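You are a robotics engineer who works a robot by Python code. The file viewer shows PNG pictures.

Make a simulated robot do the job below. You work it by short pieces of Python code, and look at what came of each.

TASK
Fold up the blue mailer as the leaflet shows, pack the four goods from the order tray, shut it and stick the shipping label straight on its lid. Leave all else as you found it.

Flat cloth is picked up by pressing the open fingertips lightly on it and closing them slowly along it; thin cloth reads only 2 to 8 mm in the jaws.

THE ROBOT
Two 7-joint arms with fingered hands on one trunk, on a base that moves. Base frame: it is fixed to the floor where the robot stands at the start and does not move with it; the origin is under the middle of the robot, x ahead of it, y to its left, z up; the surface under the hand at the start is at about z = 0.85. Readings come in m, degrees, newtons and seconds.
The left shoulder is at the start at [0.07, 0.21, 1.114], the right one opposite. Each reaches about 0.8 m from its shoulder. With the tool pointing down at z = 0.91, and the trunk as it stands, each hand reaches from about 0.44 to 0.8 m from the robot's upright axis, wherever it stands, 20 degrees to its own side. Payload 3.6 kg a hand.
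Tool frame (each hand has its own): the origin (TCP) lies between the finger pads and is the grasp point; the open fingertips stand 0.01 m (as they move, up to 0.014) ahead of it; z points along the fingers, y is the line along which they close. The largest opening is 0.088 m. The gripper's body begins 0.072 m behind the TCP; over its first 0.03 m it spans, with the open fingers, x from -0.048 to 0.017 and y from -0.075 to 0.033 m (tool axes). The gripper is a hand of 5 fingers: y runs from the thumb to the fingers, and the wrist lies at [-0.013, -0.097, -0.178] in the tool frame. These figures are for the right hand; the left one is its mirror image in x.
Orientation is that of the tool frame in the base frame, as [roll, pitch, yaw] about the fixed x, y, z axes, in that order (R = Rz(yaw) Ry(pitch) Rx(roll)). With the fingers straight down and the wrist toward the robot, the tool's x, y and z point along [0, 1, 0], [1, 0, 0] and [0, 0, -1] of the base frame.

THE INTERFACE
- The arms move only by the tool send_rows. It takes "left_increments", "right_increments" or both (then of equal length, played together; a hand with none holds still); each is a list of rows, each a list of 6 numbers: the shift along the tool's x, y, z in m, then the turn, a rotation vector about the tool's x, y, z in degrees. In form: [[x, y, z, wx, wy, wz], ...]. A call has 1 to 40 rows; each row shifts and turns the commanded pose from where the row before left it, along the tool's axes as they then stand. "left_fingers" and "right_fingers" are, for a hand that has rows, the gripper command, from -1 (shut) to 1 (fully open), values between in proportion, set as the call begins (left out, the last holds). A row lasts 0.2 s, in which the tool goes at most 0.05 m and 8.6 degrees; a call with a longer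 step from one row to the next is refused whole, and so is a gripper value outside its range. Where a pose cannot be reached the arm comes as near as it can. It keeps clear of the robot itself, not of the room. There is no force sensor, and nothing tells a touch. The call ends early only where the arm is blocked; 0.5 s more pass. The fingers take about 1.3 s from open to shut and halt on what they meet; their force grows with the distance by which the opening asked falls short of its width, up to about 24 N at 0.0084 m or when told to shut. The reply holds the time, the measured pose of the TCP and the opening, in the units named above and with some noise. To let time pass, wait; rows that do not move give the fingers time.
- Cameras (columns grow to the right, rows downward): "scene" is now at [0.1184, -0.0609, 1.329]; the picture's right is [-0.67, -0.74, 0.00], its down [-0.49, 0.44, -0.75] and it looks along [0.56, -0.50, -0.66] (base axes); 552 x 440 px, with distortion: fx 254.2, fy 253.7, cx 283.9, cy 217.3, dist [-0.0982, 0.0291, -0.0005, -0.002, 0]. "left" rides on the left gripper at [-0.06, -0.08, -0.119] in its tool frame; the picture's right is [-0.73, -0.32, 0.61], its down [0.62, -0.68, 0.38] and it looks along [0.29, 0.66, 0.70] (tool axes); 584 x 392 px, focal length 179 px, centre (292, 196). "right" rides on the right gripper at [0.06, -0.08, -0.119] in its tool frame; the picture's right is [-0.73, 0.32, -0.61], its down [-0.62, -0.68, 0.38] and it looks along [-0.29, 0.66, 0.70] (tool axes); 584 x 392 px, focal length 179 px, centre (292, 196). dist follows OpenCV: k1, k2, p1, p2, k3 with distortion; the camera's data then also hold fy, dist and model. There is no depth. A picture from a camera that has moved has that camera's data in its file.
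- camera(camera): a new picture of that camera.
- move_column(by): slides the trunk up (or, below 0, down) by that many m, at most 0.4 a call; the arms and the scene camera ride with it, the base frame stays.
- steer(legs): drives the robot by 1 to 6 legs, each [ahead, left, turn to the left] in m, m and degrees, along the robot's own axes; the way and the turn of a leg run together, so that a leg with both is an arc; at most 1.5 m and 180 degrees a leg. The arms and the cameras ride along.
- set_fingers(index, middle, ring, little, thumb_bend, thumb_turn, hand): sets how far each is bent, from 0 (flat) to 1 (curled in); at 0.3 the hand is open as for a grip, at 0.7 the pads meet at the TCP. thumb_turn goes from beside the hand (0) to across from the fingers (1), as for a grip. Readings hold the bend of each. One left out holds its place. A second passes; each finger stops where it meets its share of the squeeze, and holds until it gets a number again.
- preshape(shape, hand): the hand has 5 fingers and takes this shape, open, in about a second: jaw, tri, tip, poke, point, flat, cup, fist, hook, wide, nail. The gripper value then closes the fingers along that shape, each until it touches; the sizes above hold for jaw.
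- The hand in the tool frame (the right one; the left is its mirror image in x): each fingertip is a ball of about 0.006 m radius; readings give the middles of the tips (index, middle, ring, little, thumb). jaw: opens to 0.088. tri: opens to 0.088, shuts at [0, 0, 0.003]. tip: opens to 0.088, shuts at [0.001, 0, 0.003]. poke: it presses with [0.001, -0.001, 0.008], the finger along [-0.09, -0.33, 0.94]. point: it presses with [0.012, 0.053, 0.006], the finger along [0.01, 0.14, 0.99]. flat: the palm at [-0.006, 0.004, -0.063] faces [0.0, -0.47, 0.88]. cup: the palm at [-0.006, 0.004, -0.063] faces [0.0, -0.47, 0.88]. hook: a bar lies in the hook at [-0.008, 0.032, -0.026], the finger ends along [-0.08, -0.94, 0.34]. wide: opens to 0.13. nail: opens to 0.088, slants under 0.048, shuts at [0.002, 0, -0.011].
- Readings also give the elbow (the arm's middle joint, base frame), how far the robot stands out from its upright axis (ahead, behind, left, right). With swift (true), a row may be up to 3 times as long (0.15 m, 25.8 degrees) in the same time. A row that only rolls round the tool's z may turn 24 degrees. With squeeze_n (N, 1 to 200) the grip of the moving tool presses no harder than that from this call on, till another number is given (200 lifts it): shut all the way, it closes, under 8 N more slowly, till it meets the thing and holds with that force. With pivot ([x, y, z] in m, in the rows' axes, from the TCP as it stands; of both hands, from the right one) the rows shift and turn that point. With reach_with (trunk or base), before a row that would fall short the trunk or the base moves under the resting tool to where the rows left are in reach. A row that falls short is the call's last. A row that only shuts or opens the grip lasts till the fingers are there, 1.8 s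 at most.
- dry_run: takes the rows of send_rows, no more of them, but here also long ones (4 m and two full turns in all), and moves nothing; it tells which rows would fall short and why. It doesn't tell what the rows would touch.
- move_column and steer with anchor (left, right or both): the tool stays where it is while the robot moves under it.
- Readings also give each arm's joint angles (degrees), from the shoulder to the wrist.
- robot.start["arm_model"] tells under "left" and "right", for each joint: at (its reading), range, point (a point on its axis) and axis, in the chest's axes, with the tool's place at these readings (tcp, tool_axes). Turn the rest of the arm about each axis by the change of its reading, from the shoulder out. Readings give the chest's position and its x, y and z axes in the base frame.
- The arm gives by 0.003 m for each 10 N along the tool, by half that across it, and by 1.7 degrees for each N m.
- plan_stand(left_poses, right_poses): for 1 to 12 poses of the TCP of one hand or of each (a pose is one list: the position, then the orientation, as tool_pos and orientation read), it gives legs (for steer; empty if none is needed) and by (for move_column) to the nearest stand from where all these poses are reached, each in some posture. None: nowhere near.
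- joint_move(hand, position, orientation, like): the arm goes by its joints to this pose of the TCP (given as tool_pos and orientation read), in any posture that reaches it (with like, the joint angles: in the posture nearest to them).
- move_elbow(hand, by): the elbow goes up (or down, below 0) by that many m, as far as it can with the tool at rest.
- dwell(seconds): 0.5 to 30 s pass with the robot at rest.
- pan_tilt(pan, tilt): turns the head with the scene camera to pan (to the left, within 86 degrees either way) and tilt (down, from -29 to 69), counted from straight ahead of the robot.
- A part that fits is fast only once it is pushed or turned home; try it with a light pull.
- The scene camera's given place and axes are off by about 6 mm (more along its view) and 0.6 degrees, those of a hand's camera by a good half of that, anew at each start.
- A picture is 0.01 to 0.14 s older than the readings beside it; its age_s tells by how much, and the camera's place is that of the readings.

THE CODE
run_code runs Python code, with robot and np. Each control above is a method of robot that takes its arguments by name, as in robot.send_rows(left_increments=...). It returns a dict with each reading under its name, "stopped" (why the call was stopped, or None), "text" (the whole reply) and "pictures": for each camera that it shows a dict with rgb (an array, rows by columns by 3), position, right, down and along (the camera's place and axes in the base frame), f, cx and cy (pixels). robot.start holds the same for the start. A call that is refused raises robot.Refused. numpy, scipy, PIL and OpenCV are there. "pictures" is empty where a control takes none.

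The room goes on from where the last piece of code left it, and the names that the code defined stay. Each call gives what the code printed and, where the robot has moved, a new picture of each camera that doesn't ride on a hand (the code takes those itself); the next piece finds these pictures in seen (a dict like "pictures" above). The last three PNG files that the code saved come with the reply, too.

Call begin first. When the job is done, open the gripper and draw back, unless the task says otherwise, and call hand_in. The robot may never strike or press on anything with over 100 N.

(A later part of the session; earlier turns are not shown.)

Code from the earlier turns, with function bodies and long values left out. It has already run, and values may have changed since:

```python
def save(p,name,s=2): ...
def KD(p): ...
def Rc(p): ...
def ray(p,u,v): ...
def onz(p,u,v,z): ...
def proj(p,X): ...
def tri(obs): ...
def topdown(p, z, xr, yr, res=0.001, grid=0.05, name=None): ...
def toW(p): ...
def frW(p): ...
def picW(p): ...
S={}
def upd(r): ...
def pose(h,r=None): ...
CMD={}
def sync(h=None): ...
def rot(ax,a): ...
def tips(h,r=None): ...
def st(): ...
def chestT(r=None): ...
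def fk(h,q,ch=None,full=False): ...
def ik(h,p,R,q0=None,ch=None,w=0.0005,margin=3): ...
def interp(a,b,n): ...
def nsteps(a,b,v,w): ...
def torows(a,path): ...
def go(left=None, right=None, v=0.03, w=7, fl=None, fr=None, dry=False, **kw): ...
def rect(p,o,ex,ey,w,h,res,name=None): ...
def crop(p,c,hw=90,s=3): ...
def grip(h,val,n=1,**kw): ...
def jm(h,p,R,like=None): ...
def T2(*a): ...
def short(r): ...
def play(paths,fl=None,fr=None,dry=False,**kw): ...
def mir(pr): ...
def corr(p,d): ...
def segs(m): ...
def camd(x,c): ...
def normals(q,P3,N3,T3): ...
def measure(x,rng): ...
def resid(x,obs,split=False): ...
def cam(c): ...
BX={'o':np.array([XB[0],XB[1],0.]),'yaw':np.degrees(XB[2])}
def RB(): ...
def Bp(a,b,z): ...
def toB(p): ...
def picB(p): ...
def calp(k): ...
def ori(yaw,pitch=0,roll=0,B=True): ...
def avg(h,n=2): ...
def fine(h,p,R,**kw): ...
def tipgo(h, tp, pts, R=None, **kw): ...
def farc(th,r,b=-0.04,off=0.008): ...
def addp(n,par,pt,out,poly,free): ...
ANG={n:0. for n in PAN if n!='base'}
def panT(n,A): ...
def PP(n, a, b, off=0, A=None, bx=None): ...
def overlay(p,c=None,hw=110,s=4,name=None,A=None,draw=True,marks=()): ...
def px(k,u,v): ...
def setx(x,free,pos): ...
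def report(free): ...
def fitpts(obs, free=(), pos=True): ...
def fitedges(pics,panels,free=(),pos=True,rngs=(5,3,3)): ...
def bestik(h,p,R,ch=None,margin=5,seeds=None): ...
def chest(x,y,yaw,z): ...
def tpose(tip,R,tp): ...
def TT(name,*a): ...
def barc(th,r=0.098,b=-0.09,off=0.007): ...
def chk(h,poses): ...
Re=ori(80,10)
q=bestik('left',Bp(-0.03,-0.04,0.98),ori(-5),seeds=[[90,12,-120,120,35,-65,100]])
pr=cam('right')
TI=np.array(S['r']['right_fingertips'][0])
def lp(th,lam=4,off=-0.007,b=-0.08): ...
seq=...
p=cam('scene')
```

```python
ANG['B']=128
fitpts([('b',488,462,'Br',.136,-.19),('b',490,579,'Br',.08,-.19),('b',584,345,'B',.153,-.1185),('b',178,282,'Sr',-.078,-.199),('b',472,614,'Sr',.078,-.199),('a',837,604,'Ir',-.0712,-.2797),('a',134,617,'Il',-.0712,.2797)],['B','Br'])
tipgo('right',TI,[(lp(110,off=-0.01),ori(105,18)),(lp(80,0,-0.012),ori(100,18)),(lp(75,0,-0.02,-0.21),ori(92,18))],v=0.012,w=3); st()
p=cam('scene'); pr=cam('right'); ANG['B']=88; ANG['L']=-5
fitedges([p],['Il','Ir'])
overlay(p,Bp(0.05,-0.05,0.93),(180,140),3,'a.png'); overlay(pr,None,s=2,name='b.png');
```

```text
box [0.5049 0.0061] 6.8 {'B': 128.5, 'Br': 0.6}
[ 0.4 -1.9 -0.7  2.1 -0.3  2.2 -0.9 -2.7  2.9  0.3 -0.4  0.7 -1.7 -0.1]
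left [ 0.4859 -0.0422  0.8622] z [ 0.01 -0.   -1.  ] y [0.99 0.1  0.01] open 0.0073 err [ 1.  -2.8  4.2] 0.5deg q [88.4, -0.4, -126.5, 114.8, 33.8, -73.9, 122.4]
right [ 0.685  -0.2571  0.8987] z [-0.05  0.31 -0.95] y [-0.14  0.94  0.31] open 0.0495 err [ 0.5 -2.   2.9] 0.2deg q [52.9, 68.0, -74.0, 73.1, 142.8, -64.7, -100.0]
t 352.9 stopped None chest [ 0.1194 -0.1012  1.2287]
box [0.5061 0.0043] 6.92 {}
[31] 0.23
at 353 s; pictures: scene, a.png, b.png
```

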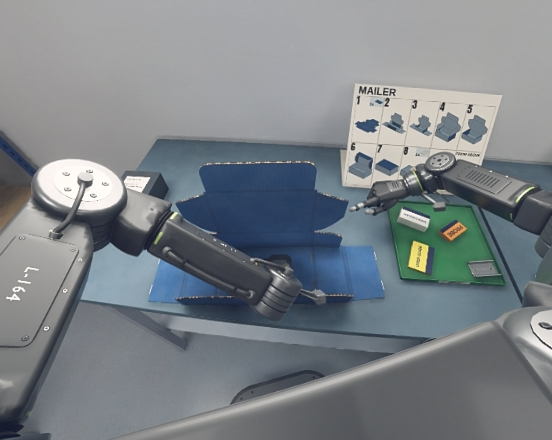

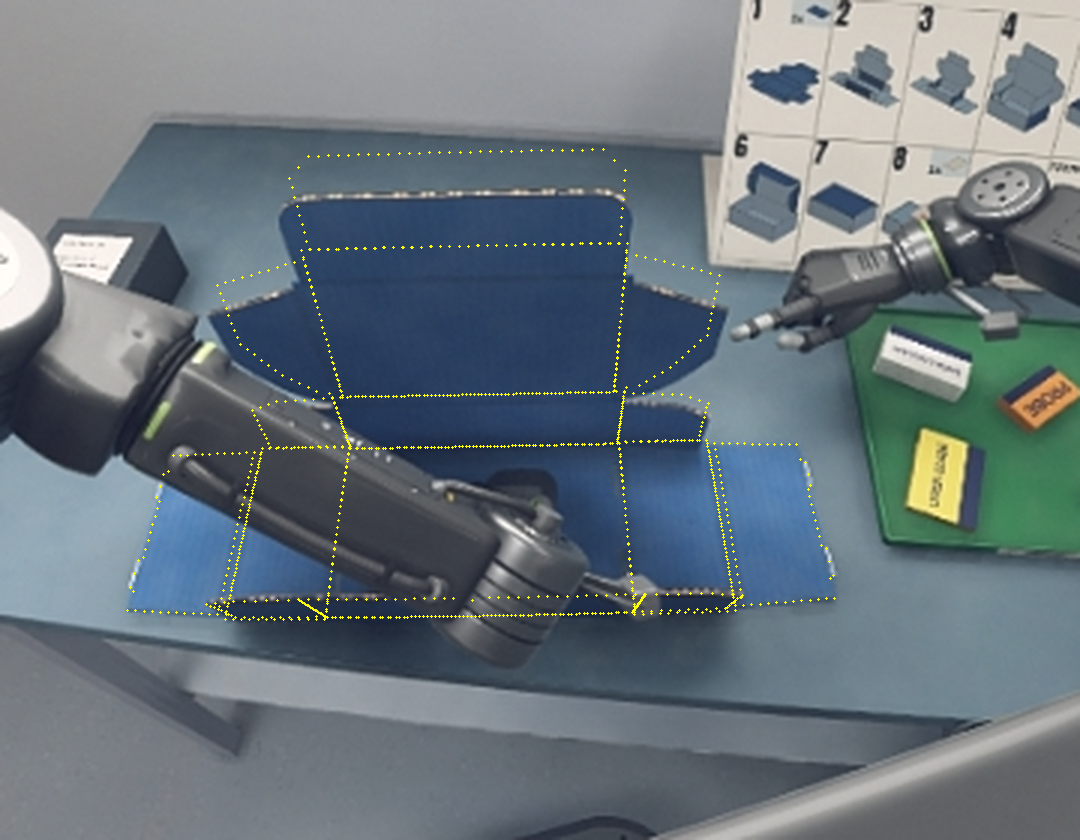

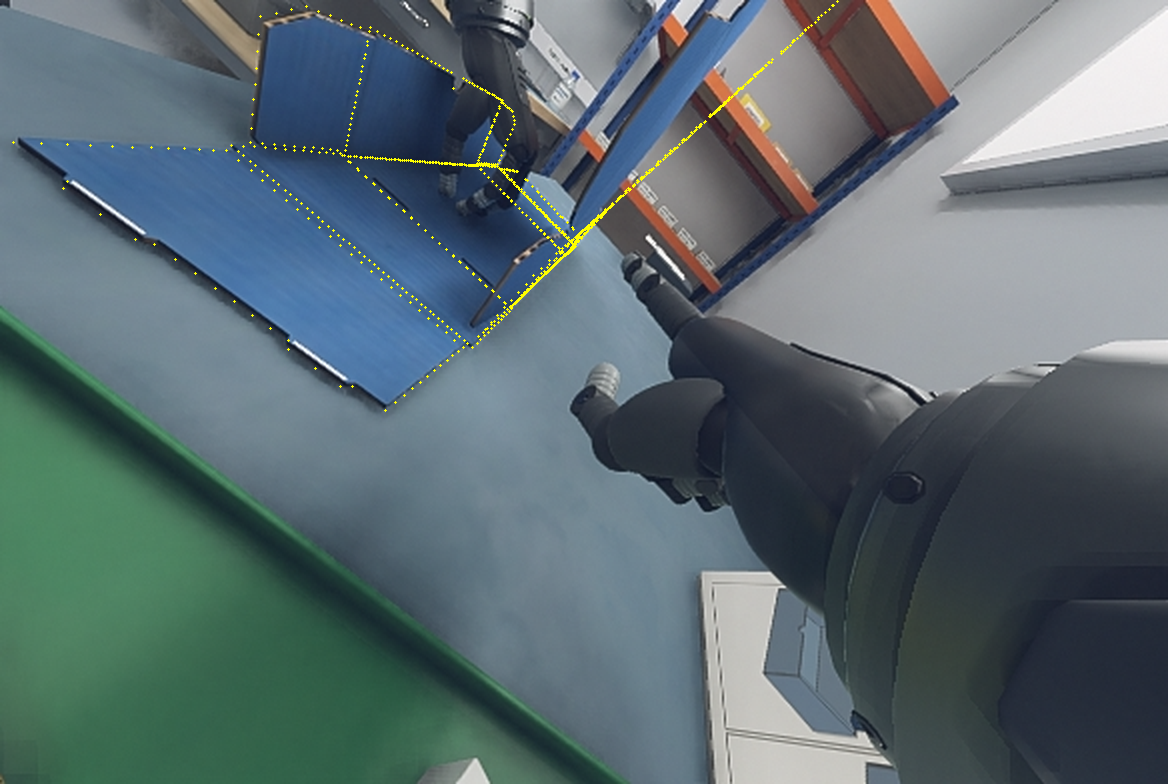

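```python
ANG.update(B=92,L=0,Br=3,Dr=5)
go(left=(CMD['left'][0]+[0,0,0.02],None),v=0.008); go(left=(Bp(-0.04,-0.04,0.99),None))
go(left=(Bp(-0.06,0.10,1.03),ori(-50)),right=(Bp(0.0,-0.28,1.02),ori(60,10)))
go(right=(Bp(-0.08,-0.24,1.03),ori(40,10)))
def base(r=None):
    r=r or S['r']; x,y,h=r['robot x, y, heading']; p=toW([x,y,0]); return p[0],p[1],h+9.0
def stand(x,y,hd,**kw):
    x0,y0,h0=base(); d=rot('z',-h0)@np.array([x-x0,y-y0,0])
    # turn first or last is avoided: arc leg corrected by chord
    t=np.radians(hd-h0)
    if abs(t)>1e-3: d=rot('z',-np.degrees(t)/2)@d*(t/2)/np.sin(t/2)
    r=upd(robot.steer(legs=[[float(d[0]),float(d[1]),float(hd-h0)]],**kw)); sync(); print('base',np.round(base(),3),r['stopped'],short(r))
print(base())
stand(-0.03,-0.06,7)
upd(robot.pan_tilt(pan=0,tilt=48)); st()
p=cam('scene'); fitedges([p],['Il','Ir','Dl','Dr','T'],['L'])
overlay(p,Bp(0.05,0,0.93),(150,120),3,'a.png');
```

```text
SHORT [('right hand out of reach, approached as far as the arm can', 'row 1 (row 1: joint 4 at its end (1 is at the shoulder); short by 0.006 m and 1.0 degrees)')]
(np.float64(0.11704037957621272), np.float64(-0.09971855167748891), 20.5)
base [-0.032 -0.059  6.8  ] None []
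left [0.3245 0.0524 1.0307] z [ 0.  0. -1.] y [ 0.55 -0.84  0.  ] open 0.0061 err [-1.4 -0.   0.2] 0.1deg q [130.8, 40.6, -139.7, 138.1, 67.3, -22.2, 42.7]
right [ 0.3161 -0.314   1.0231] z [ 0.12  0.13 -0.98] y [0.66 0.73 0.17] open 0.0495 err [-1.9  0.3  0.2] 0.1deg q [41.9, 118.6, -67.4, 143.9, 113.0, -15.5, -33.5]
t 362.4 stopped None chest [-0.0294 -0.0585  1.2291]
box [0.506  0.0034] 7.21 {'L': 1.3}
[63] 0.32
at 362 s; pictures: scene, a.png
```

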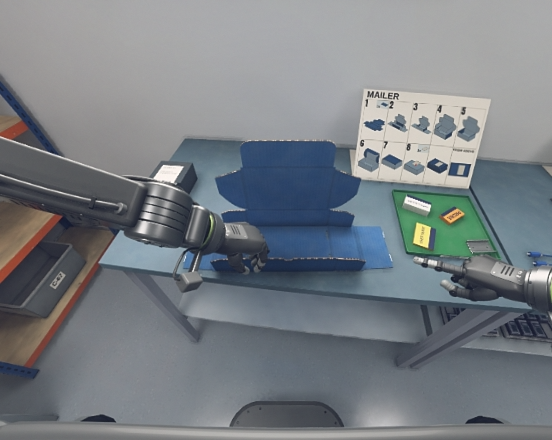

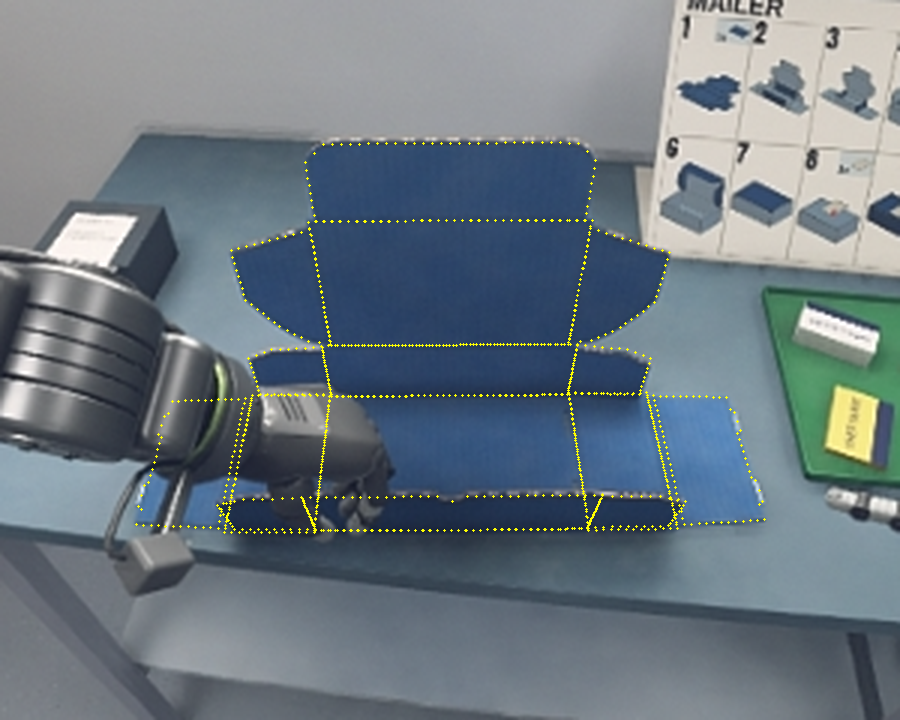

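```python
upd(robot.preshape(shape='point',hand='right')); TP=np.array(S['r']['right_fingertips'][0]); print(TP)
go(left=(Bp(-0.01,0.02,0.99),ori(-85)),fl=1)
fine('left',Bp(0.003,0.0,0.90),ori(-85)); go(left=(Bp(0.003,0.0,0.858),None),v=0.008); st()
Rf=ori(25,30); bb=-0.03
tipgo('right',TP,[Bp(-0.15,-0.12,1.0),Bp(-0.125,bb,0.915)],Rf); CMD['right']=avg('right')
tipgo('right',TP,[farc(t,0.064,bb) for t in(72,85,100,115,125,136)],Rf,v=0.008); st(); print(toB(tips('right')[0]),toB(farc(136,.064,bb)))
upd(robot.dwell(seconds=1.5))
tipgo('right',TP,[farc(t,0.064,bb,0.012) for t in(120,100,80)]+[Bp(-0.13,bb,0.93)],Rf,v=0.012)
p=cam('scene'); pl=cam('left'); ANG['F']=94; fitedges([p],['Il','Ir','Dr','T'],['L'])
overlay(p,Bp(0.05,0,0.93),(150,120),3,'a.png'); overlay(pl,None,s=2,name='b.png');
```

```text
[0.0104 0.0483 0.0031]
left [0.5068 0.0044 0.8607] z [-0.   -0.01 -1.  ] y [ 0.22 -0.98  0.01] open 0.0818 err [-2.1  0.7  2.7] 0.5deg q [78.7, 19.8, -109.2, 69.7, 120.4, -36.5, -53.8]
right [ 0.3149 -0.3141  1.0244] z [ 0.12  0.13 -0.98] y [0.66 0.73 0.18] open 0.0 err [-3.1  0.2  1.5] 0.1deg q [41.5, 118.3, -67.9, 143.9, 112.1, -14.9, -33.3]
t 369.6 stopped None chest [-0.03   -0.0575  1.2323]
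SHORT [('right hand out of reach, approached as far as the arm can', 'row 1 (row 1: joint 4 at its end (1 is at the shoulder); short by 0.024 m and 4.0 degrees)')]
left [0.5055 0.0044 0.8632] z [ 0.   -0.01 -1.  ] y [ 0.21 -0.98  0.01] open 0.0826 err [-3.4  0.7  5.2] 0.8deg q [78.1, 19.9, -108.8, 69.3, 120.6, -36.4, -54.7]
right [ 0.3579 -0.2951  0.9919] z [ 0.13  0.15 -0.98] y [0.67 0.72 0.2 ] open 0.0 err [ -85.  -232.2  112.7] 23.7deg q [20.2, 107.8, -51.3, 137.6, 81.3, -9.1, -2.5]
t 376.2 stopped None chest [-0.0311 -0.0586  1.2349]
[-0.1545 -0.2377  0.9996] [-0.036  -0.03    0.9007]
SHORT [('right hand out of reach, approached as far as the arm can', 'row 6 (row 6: joint 4 at its end (1 is at the shoulder); short by 0.013 m and 0.0 degrees)')]
box [0.5067 0.004 ] 6.96 {'L': 1.5}
[63] 0.19
at 379 s; pictures: scene, a.png, b.png
```

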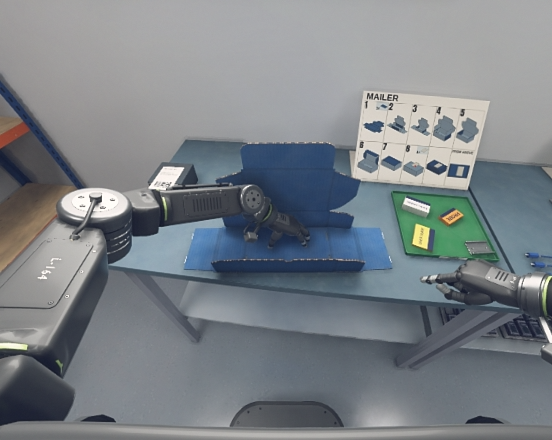

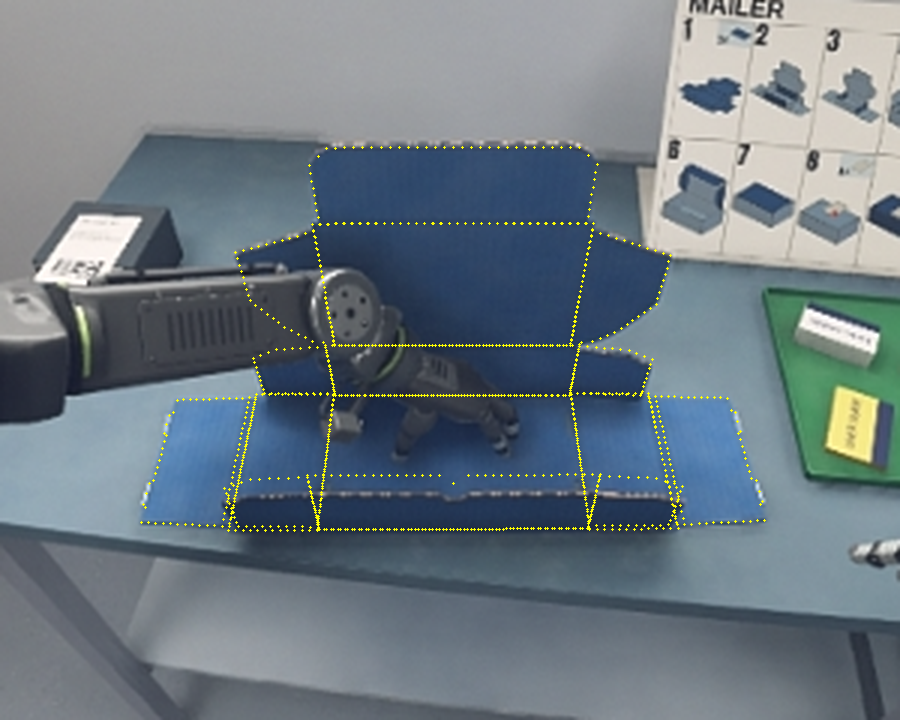

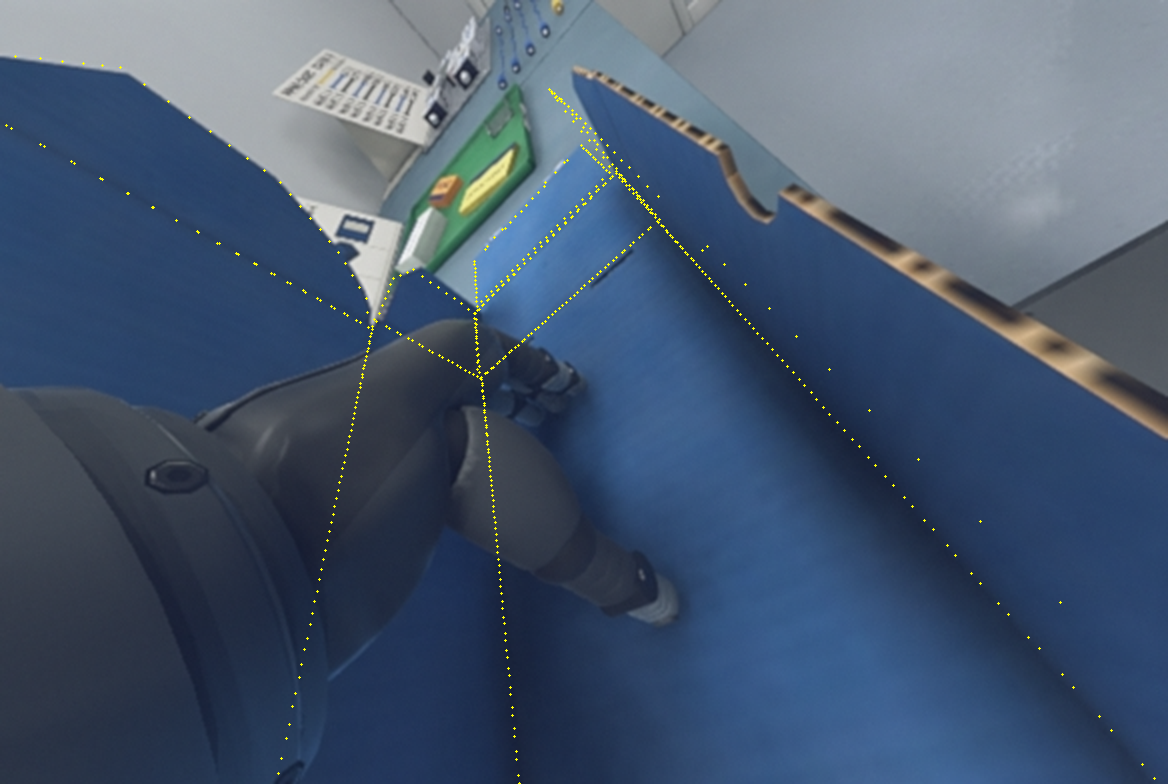

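```python
ANG['F']=80
KNOWN=set(robot.start.keys())
class Halt(Exception): pass
def short(r): return [(k,r[k]) for k in r if k not in KNOWN and 'joints allow' not in k]
def play(paths,fl=None,fr=None,dry=False,tol=0.02,**kw):
    n=len(next(iter(paths.values())))
    for i in range(0,n,40):
        a={h+'_increments':torows(CMD[h],pt[i:i+40]) for h,pt in paths.items()}
        if dry:
            r=robot.dry_run(**a); print(r['text']); return r
        if i==0:
            if fl is not None: a['left_fingers']=fl
            if fr is not None: a['right_fingers']=fr
        r=upd(robot.send_rows(**a,**kw))
        for h,pt in paths.items(): CMD[h]=pt[i:i+40][-1]
        err=max(np.linalg.norm(pose(h)[0]-CMD[h][0]) for h in paths)
        if r['stopped'] or short(r) or err>tol:
            msg='stopped=%s extra=%s err=%.3f'%(r['stopped'],short(r),err)
            if r['stopped'] or err>tol or any('reach' in k for k,v in short(r)):
                for h in paths: sync(h)
                raise Halt(msg)
            print('NOTE',msg)
    return r
sync('right'); st(); print(S['r']['text'][-500:])
pose0=tpose(Bp(-0.135,-0.06,0.93),Rf,TP)
print(bestik('right',*pose0,seeds=[[45,44,-97,112,-40,-50,100]])); print(bestik('right',*tpose(farc(136,0.064,bb),Rf,TP),seeds=[[45,44,-97,112,-40,-50,100]]))
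```

```text
left [0.5055 0.0043 0.8631] z [ 0.   -0.01 -1.  ] y [ 0.21 -0.98  0.01] open 0.0826 err [-3.4  0.6  5.1] 0.8deg q [78.0, 19.8, -108.7, 69.2, 120.7, -36.5, -54.7]
right [ 0.3149 -0.3117  1.0179] z [ 0.13  0.15 -0.98] y [0.67 0.72 0.2 ] open 0.0 err [0. 0. 0.] 0.0deg q [39.7, 117.5, -69.3, 143.9, 111.9, -11.1, -34.7]
t 379.1 stopped None chest [-0.0315 -0.0587  1.2349]
ght hand out of reach, approached as far as the arm can: row 6 (row 6: joint 4 at its end (1 is at the shoulder); short by 0.013 m and 0.0 degrees)
right joints allow a turn about the tool's z of: [0.0, -90.0]
trunk travel left (down, up): [-0.77, 0.17]
robot x, y, heading: [-0.1878, -0.6095, -2.2]
stands out: [0.6, 0.267, 0.363, 0.565]
chest position: [-0.1873, -0.609, 1.2349]
chest axes: [[0.9992, -0.0396, -0.0006], [0.0396, 0.9992, 0.0008], [0.0005, -0.0008, 1.0]]
head pan, tilt: [-0.1, 48.0]
(np.float64(0.0007478392132259261), array([ 39.6993,  58.3698, -95.3603, 137.4444, -33.5713, -58.7194,  88.6639]))
(np.float64(0.0004398489770799218), array([ 50.0743,  46.0571, -95.7498, 117.1553, -24.7895, -50.3882,  92.0391]))
at 379 s; pictures: none, as the robot has not moved
```

```python
go(left=(Bp(0.003,0.0,0.8595),None))
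r=go(right=tpose(Bp(-0.15,-0.12,1.0),Rf,TP),dry=True); print(r.keys())
r=go(right=(CMD['right'][0]+[0.05,0,-0.03],None),dry=True); print(r)
```

```text
right hand would fall short: row 1, 2, 3, 4, 5, 6 (row 1: joint 4 at its end (1 is at the shoulder); short by 0.023 m and 4.0 degrees; the last pose is in reach with the trunk moved by 0.05 m; with reach_with the robot looks for a place from which the rows are in reach)
right fingertips at the last pose, as now bent (base frame): [[0.2, -0.745, 1.0], [0.141, -0.791, 1.016], [0.141, -0.804, 1.018], [0.145, -0.815, 1.022], [0.169, -0.754, 1.01]]
dict_keys(['stopped', 'text', 'right hand would fall short', 'right fingertips at the last pose, as now bent (base frame)', 'pictures'])
every row is in reach
right fingertips at the last pose, as now bent (base frame): [[0.196, -0.883, 0.995], [0.158, -0.937, 1.034], [0.163, -0.949, 1.037], [0.17, -0.957, 1.041], [0.172, -0.896, 1.015]]
{'stopped': None, 'text': 'every row is in reach\nright fingertips at the last pose, as now bent (base frame): [[0.196, -0.883, 0.995], [0.158, -0.937, 1.034], [0.163, -0.949, 1.037], [0.17, -0.957, 1.041], [0.172, -0.896, 1.015]]', 'every row is in reach': '', 'right fingertips at the last pose, as now bent (base frame)': [[0.196, -0.883, 0.995], [0.158, -0.937, 1.034], [0.163, -0.949, 1.037], [0.17, -0.957, 1.041], [0.172, -0.896, 1.015]], 'pictures': {}}
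at 380 s; pictures: scene
```

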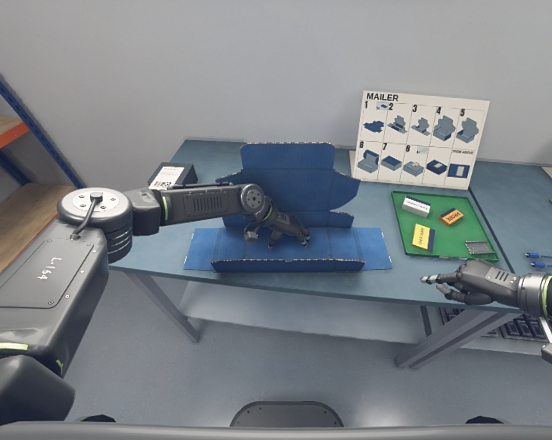

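```python
_play2=play
def play(paths,fl=None,fr=None,dry=False,check=True,**kw):
    if check and not dry:
        a={h+'_increments':torows(CMD[h],pt[:40]) for h,pt in paths.items()}
        r=robot.dry_run(**a)
        if 'every row is in reach' not in r or any(('would' in k) for k in r): raise Halt('DRY: '+r['text'].split('fingertips')[0])
    return _play2(paths,fl,fr,dry,**kw)
go(right=(np.array([0.40,-0.29,0.97]),None))
tipgo('right',TP,[(Bp(-0.11,-0.19,0.95),ori(35,20)),(Bp(-0.125,-0.12,0.92),Rf),(Bp(-0.125,bb,0.91),Rf)]); CMD['right']=avg('right'); st()
tipgo('right',TP,[farc(t,0.064,bb) for t in(72,85,100,115,125,136)],Rf,v=0.008); st(); print(toB(tips('right')[0]),toB(farc(136,.064,bb)))
upd(robot.dwell(seconds=1.5))
tipgo('right',TP,[farc(t,0.064,bb,0.012) for t in(120,100,80)]+[Bp(-0.115,bb,0.92)],Rf,v=0.012)
p=cam('scene'); pl=cam('left'); ANG['F']=94; fitedges([p],['Il','Ir','Dr','T'],['L'])
overlay(p,Bp(0.05,0,0.93),(150,120),3,'a.png'); overlay(pl,None,s=2,name='b.png');
```

```text
left [0.5091 0.0038 0.862 ] z [ 0.   -0.02 -1.  ] y [ 0.21 -0.98  0.02] open 0.0822 err [-0.6 -0.6  2.5] 1.0deg q [77.9, 19.7, -108.5, 68.9, 120.7, -36.7, -55.2]
right [ 0.3554 -0.0739  0.888 ] z [ 0.42  0.26 -0.87] y [0.73 0.47 0.5 ] open 0.0 err [-0.1  0.   0. ] 0.1deg q [3.8, 44.3, -56.7, 131.7, -27.4, -47.9, 60.5]
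t 385.6 stopped None chest [-0.0313 -0.0582  1.2354]
left [0.5092 0.0051 0.8626] z [ 0.   -0.01 -1.  ] y [ 0.21 -0.98  0.01] open 0.0822 err [-0.5  0.7  3.1] 0.7deg q [78.0, 19.8, -108.6, 69.0, 120.6, -36.5, -54.9]
right [ 0.4429 -0.0616  0.8785] z [ 0.42  0.27 -0.87] y [0.73 0.46 0.5 ] open 0.0 err [-0.5  0.4 -0.7] 0.5deg q [16.5, 39.9, -55.9, 117.6, -15.5, -40.9, 57.7]
t 389.0 stopped None chest [-0.0307 -0.0591  1.2341]
[-0.0349 -0.028   0.9032] [-0.036  -0.03    0.9007]
box [0.5088 0.0046] 6.68 {'L': -0.4}
[69] 0.15
at 393 s; pictures: scene, a.png, b.png
```

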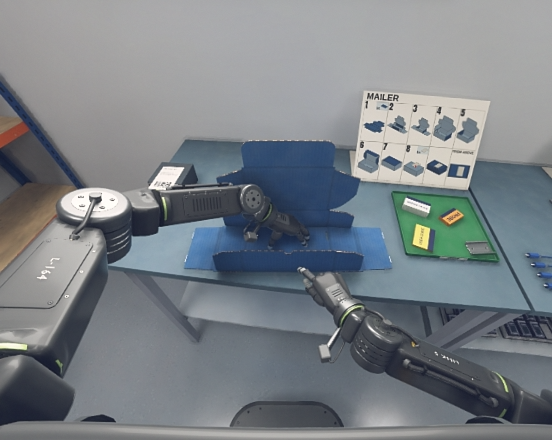

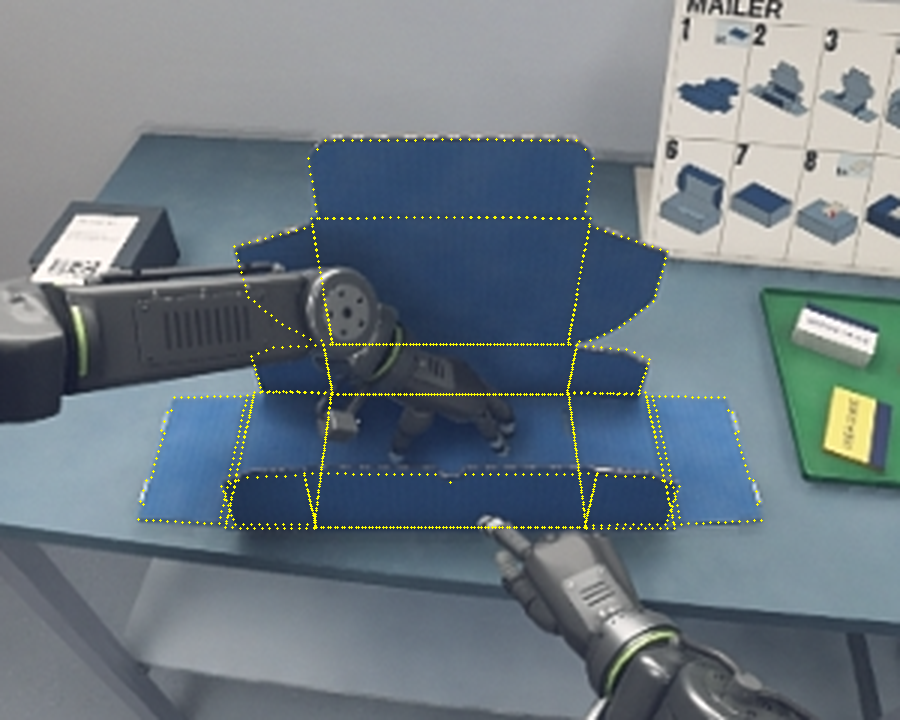

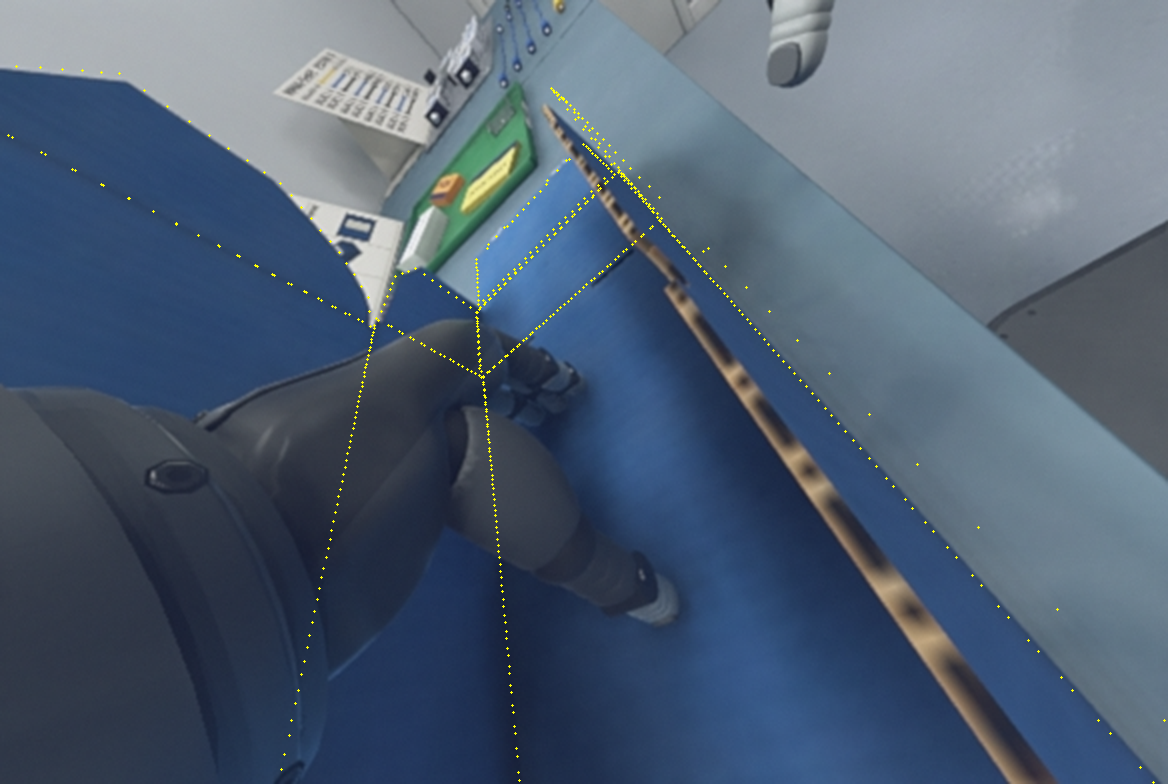

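```python
ANG['F']=97
def rehold(h,a,b,R,z=0.8585,up=0.02,zf=None):
    go(**{h:(CMD[h][0]+[0,0,up],None)},v=0.01)
    fine(h,Bp(a,b,z+up),R); go(**{h:(Bp(a,b,z),None)},v=0.007)
rehold('left',-0.005,0.035,ori(-85))
tipgo('right',TP,[(Bp(-0.125,-0.15,0.93),ori(40,20)),(Bp(-0.115,-0.19,0.92),ori(70,10))])
upd(robot.set_fingers(hand='right',index=0.08)); TI=np.array(S['r']['right_fingertips'][0]); print(TI)
def earp(n,ang,off=-0.007,r=0.055,hh=0.03):
    s=1 if n[1]=='l' else -1; f=-1 if n[0]=='F' else 1
    return PP(n,f*(0.0765+hh),s*(0.1185+r),off,{n:ang,n[0]:min(ANG[n[0]],97 if ang<20 else 93)})
seq=[(earp('Fr',0,-0.015),ori(70,10))]+[(earp('Fr',t),ori(70+t*0.1,10)) for t in(10,30,50,70,90,110,130)]
CMD['right']=avg('right')
tipgo('right',TI,seq[:1],v=0.015)
tipgo('right',TI,seq[1:],v=0.008); st()
p=cam('scene'); overlay(p,Bp(0.0,-0.05,0.9),(110,80),4,'a.png',A={'Fr':130,'F':93})
tipgo('right',TI,[(earp('Fr',t,-0.012),ori(80,10)) for t in (110,90,70)]+[(Bp(-0.02,-0.18,0.89),ori(80,10))],v=0.012)
p=cam('scene'); pr=cam('right'); ANG['Fr']=95; ANG['F']=93
overlay(p,Bp(0.0,-0.05,0.9),(110,80),4,'b.png'); overlay(pr,None,s=2,name='c.png');
```

```text
[ 0.0089  0.0737 -0.0135]
left [0.5021 0.0382 0.86  ] z [ 0.01 -0.01 -1.  ] y [ 0.2  -0.98  0.01] open 0.0825 err [ 2.4 -0.6  1.5] 0.6deg q [77.6, 25.1, -108.0, 72.3, 120.5, -37.5, -58.0]
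right [ 0.5006 -0.1563  0.8514] z [-0.    0.18 -0.98] y [0.01 0.98 0.18] open 0.0427 err [ 1.2  0.6 -0.7] 0.5deg q [58.9, 46.5, -83.4, 78.1, 121.7, -47.0, -77.0]
t 408.9 stopped None chest [-0.0291 -0.0585  1.2361]
at 413 s; pictures: scene, a.png, b.png, c.png
```

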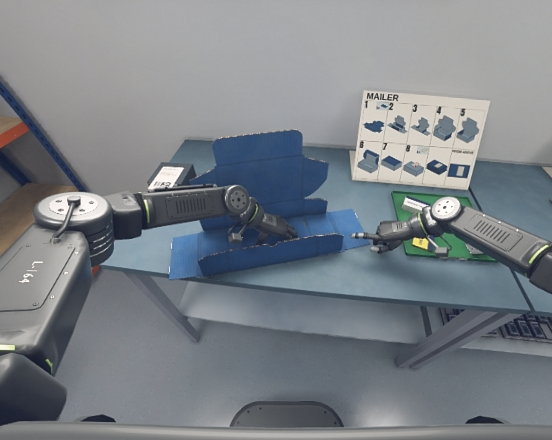

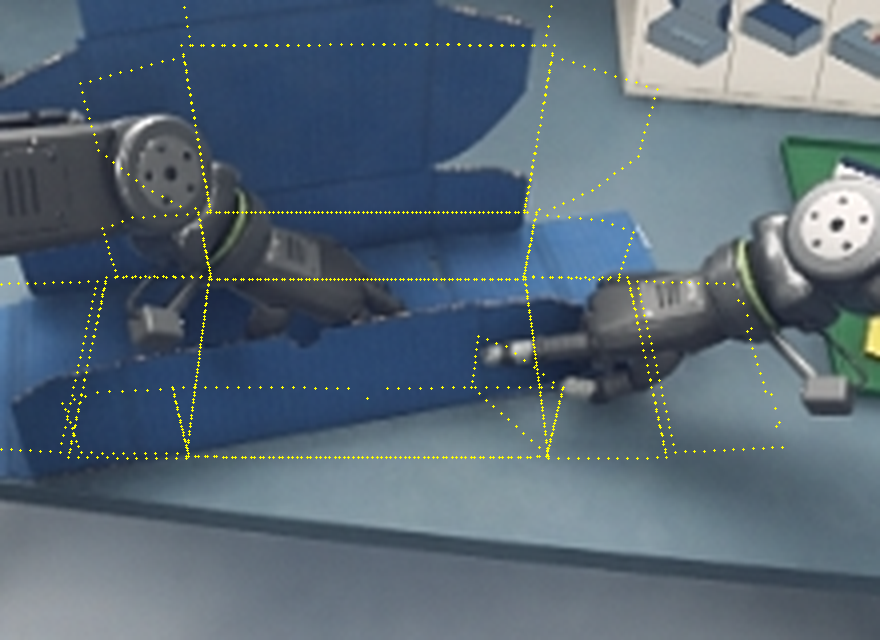

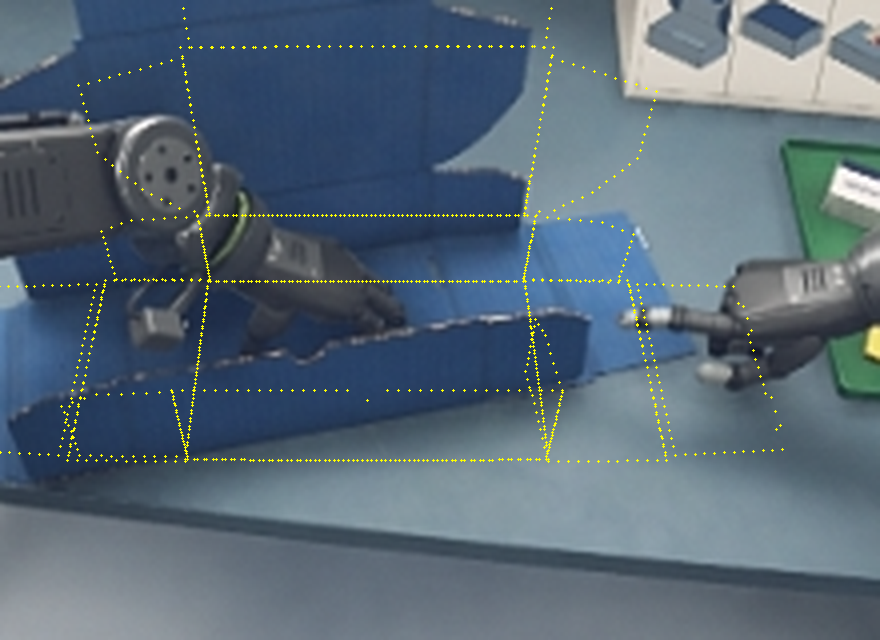

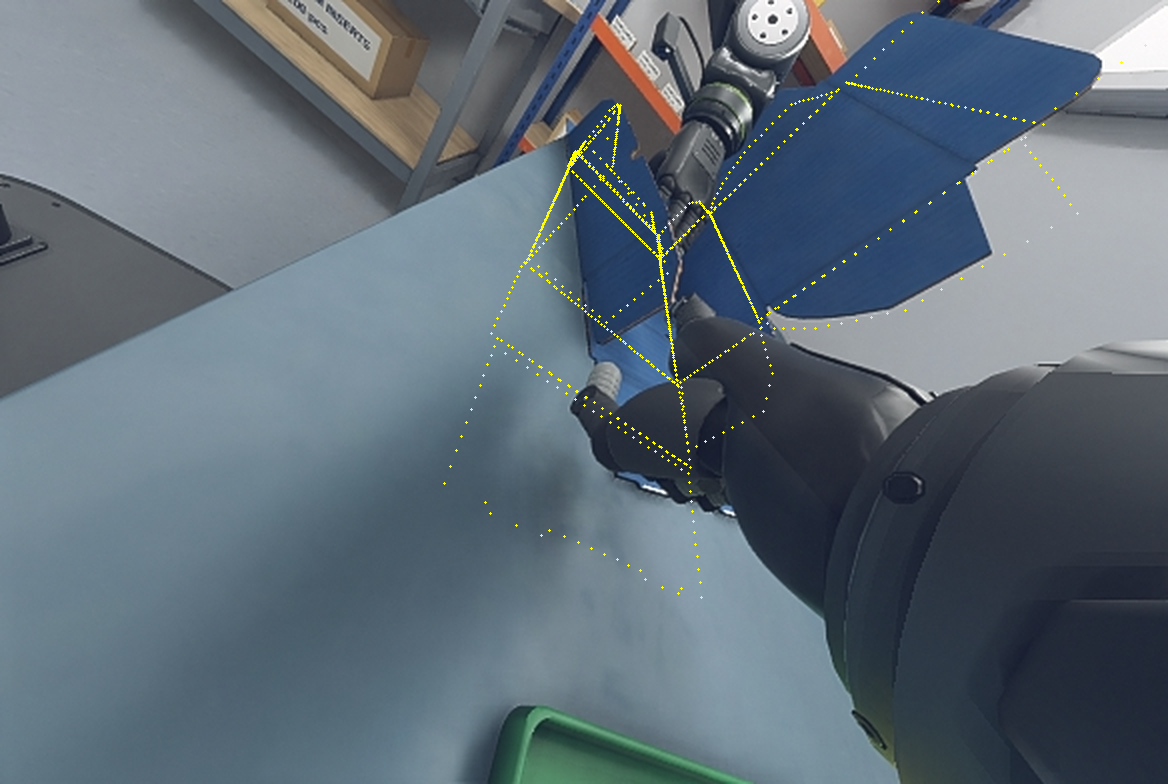

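```python
go(right=(CMD['right'][0]+[-0.02,-0.04,0.09],None))
ANG['Fr']=8; ANG['F']=95; BX['yaw']=21; BX['o']=np.array([0.53,0.04,0])
p=cam('scene'); pl=cam('left'); overlay(p,Bp(0.03,0,0.93),(150,120),3,'a.png'); overlay(pl,None,s=2,name='b.png'); st()
```

```text
left [0.5013 0.035  0.8617] z [ 0.01 -0.02 -1.  ] y [ 0.2  -0.98  0.02] open 0.0785 err [ 1.6 -3.8  3.2] 1.0deg q [77.6, 25.1, -107.7, 72.4, 120.6, -37.4, -58.2]
right [ 0.4949 -0.2882  0.9524] z [ 0.01  0.17 -0.98] y [0.05 0.98 0.17] open 0.0495 err [ 0.2 -1.1 -1.5] 0.2deg q [64.6, 66.5, -77.8, 85.8, 127.7, -60.7, -78.6]
t 416.9 stopped None chest [-0.0289 -0.06    1.2353]
at 419 s; pictures: scene, a.png, b.png
```

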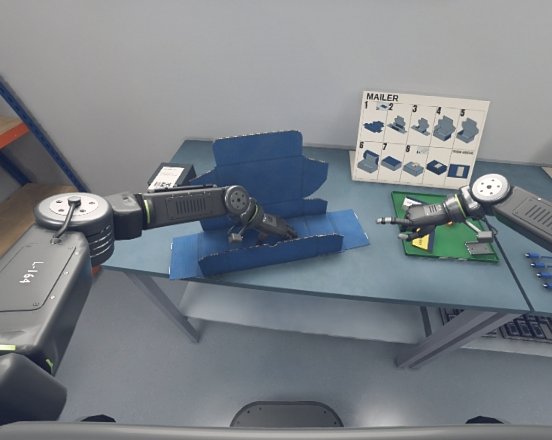

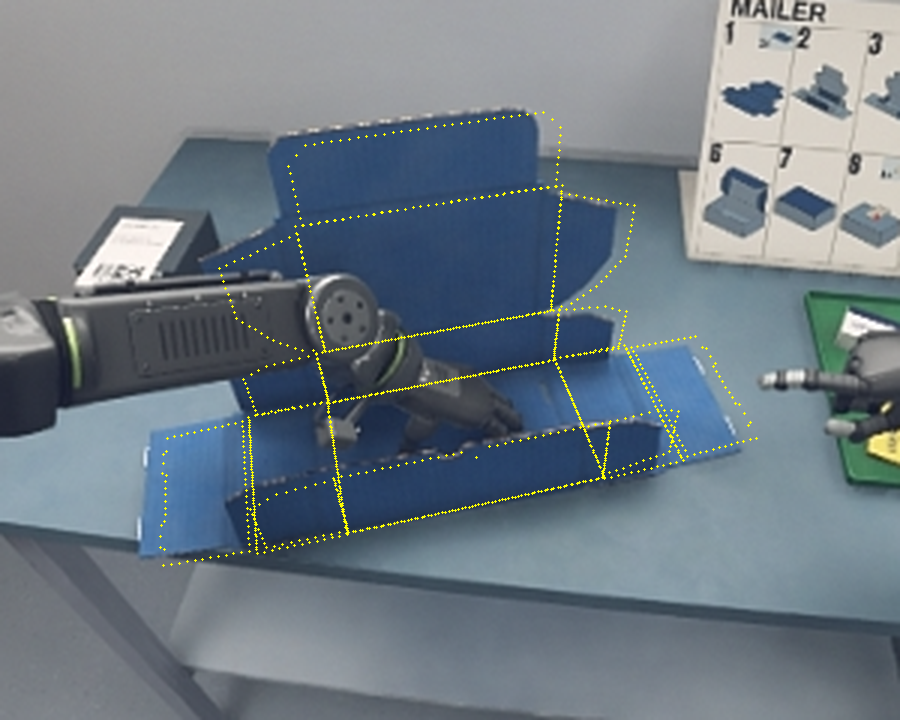

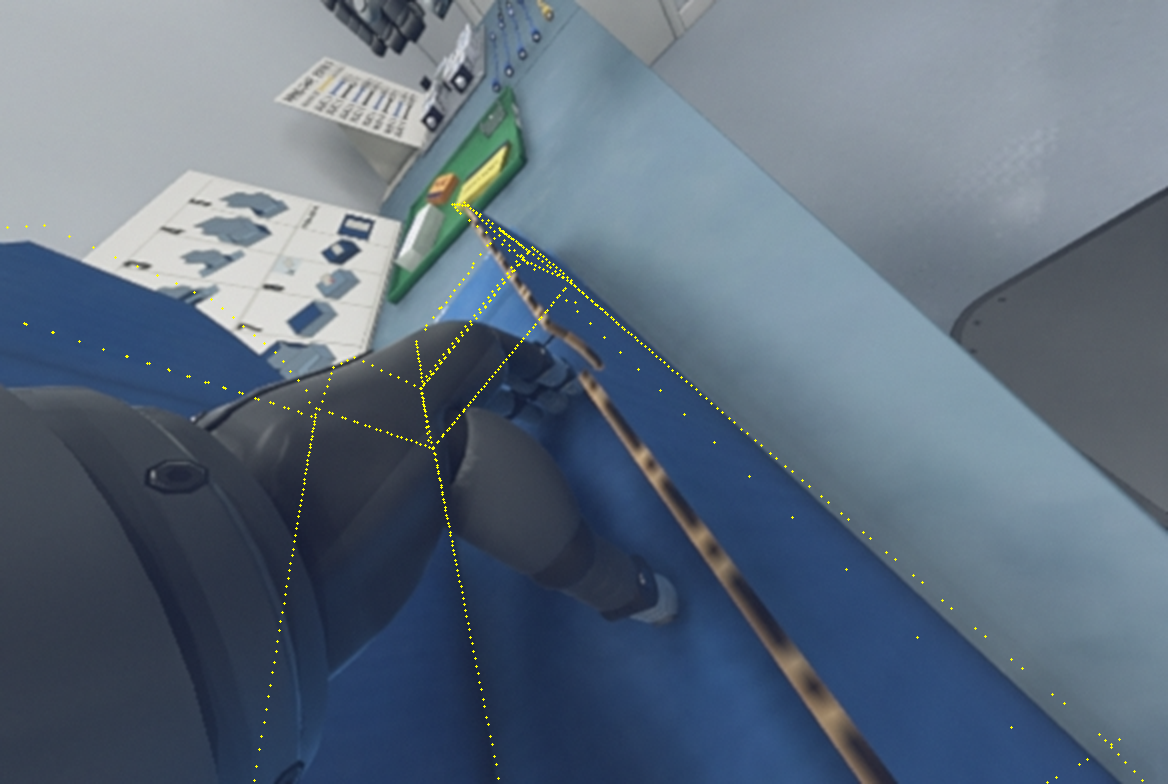

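```python
ANG['F']=102
fitpts([('a',140,555,'Il',-.0712,.2797),('a',150,432,'Il',.0712,.2797),('a',741,451,'Ir',-.0712,-.2797),('a',689,346,'Ir',.0712,-.2797),('a',615,206,'Dr',.273,-.177),('a',201,260,'Dl',.273,.177),('b',546,325,'F',-.1535,-.0105),('b',587,377,'F',-.1535,.0105)],['F','L'])
fitedges([p],['Il','Ir','Dr','T'],['L'])
go(left=(CMD['left'][0]+[0,0,0.02],None),v=0.01); go(left=(CMD['left'][0]+[0,0,0.10],None))
upd(robot.preshape(shape='tri',hand='left'))
g=PP('F',-0.0765-0.05,-0.03); print(toB(g))
go(left=(g+[0,0,0.07],ori(0)),fl=-0.1); fine('left',g+[0,0,0.05],ori(0)); st()
overlay(cam('left'),None,s=2,name='b.png');
```

```text
box [0.5234 0.0592] 18.29 {'F': 100.6, 'L': -4.4}
[-1.   0.5  0.1 -0.7 -0.6  0.6 -1.1  0.4  0.2  0.5 -0.9 -0.7  2.   1.3 -2.  -1.4]
box [0.5245 0.0581] 18.77 {'L': -3.1}
[75] 0.23
[-0.0673 -0.03    0.8998]
left [0.4705 0.0075 0.9497] z [-0. -0. -1.] y [ 0.95  0.32 -0.  ] open 0.0383 err [ 0.  -0.5 -0.1] 0.1deg q [99.1, 12.5, -120.7, 104.8, 53.6, -72.8, 117.4]
right [ 0.4947 -0.2875  0.9527] z [ 0.01  0.17 -0.99] y [0.06 0.98 0.17] open 0.0495 err [-0.  -0.3 -1.2] 0.2deg q [64.1, 66.2, -78.0, 85.3, 127.8, -60.4, -79.2]
t 432.9 stopped None chest [-0.0283 -0.0585  1.2393]
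at 433 s; pictures: scene, b.png
```

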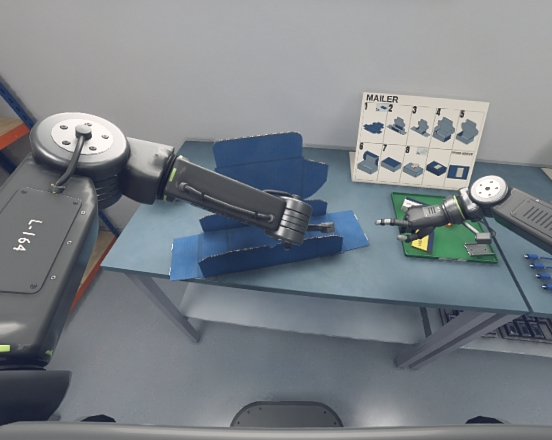

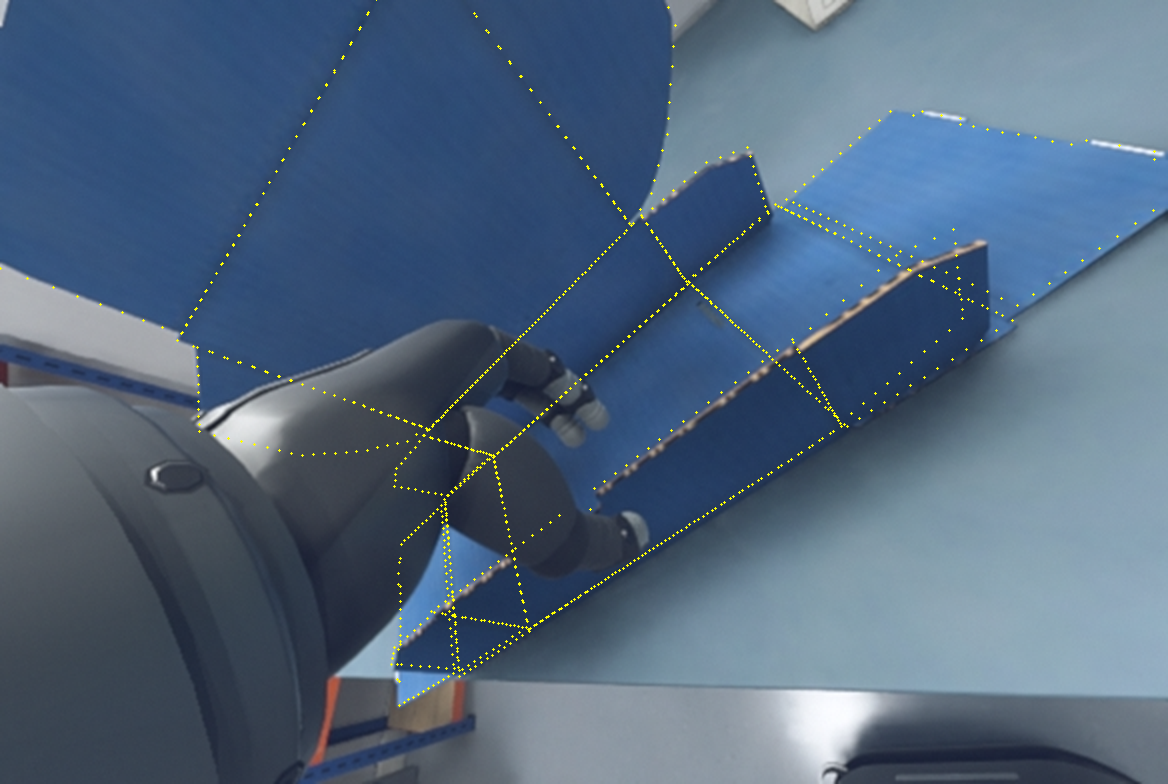

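```python
go(left=(g-[0,0,0.005],ori(0)),v=0.012)
r=grip('left',-1,squeeze_n=20); print(r['left_opening'],r['left_fingertips'])
rel=toB(CMD['left'][0])
BX['o']=np.array([0.515,0.0,0]); BX['yaw']=5.
go(left=(Bp(*rel)+[0,0,0.001],ori(0)),v=0.008,w=2); st()
p=cam('scene'); pl=cam('left'); ANG['Fr']=1; ANG['F']=95
fitedges([p,pl],['Il','Ir','Dr','T'],['L'],rngs=(8,5,3,3)); overlay(p,Bp(0.03,0,0.93),(150,120),3,'a.png'); overlay(pl,None,s=2,name='b.png');
```

```text
0.0 [[-0.0093, 0.0021, 0.003], [0.0064, 0.0018, 0.0025], [0.021, -0.006, -0.051], [0.0297, -0.0076, -0.0571], [-0.0008, -0.0082, 0.0018]]
left [ 0.4498 -0.0356  0.8961] z [ 0.    0.01 -1.  ] y [1.   0.09 0.  ] open 0.0 err [-0.8  0.2  0.3] 0.7deg q [91.2, 7.8, -122.9, 102.3, 42.9, -67.7, 113.8]
right [ 0.4946 -0.2876  0.9525] z [ 0.01  0.17 -0.99] y [0.05 0.98 0.17] open 0.0495 err [-0.1 -0.4 -1.4] 0.3deg q [64.1, 66.1, -78.2, 85.2, 128.0, -60.2, -79.4]
t 439.1 stopped None chest [-0.0276 -0.0601  1.2426]
box [0.4876 0.0059] 16.35 {'L': -11.3}
[38, 4] 0.58
at 439 s; pictures: scene, a.png, b.png
```

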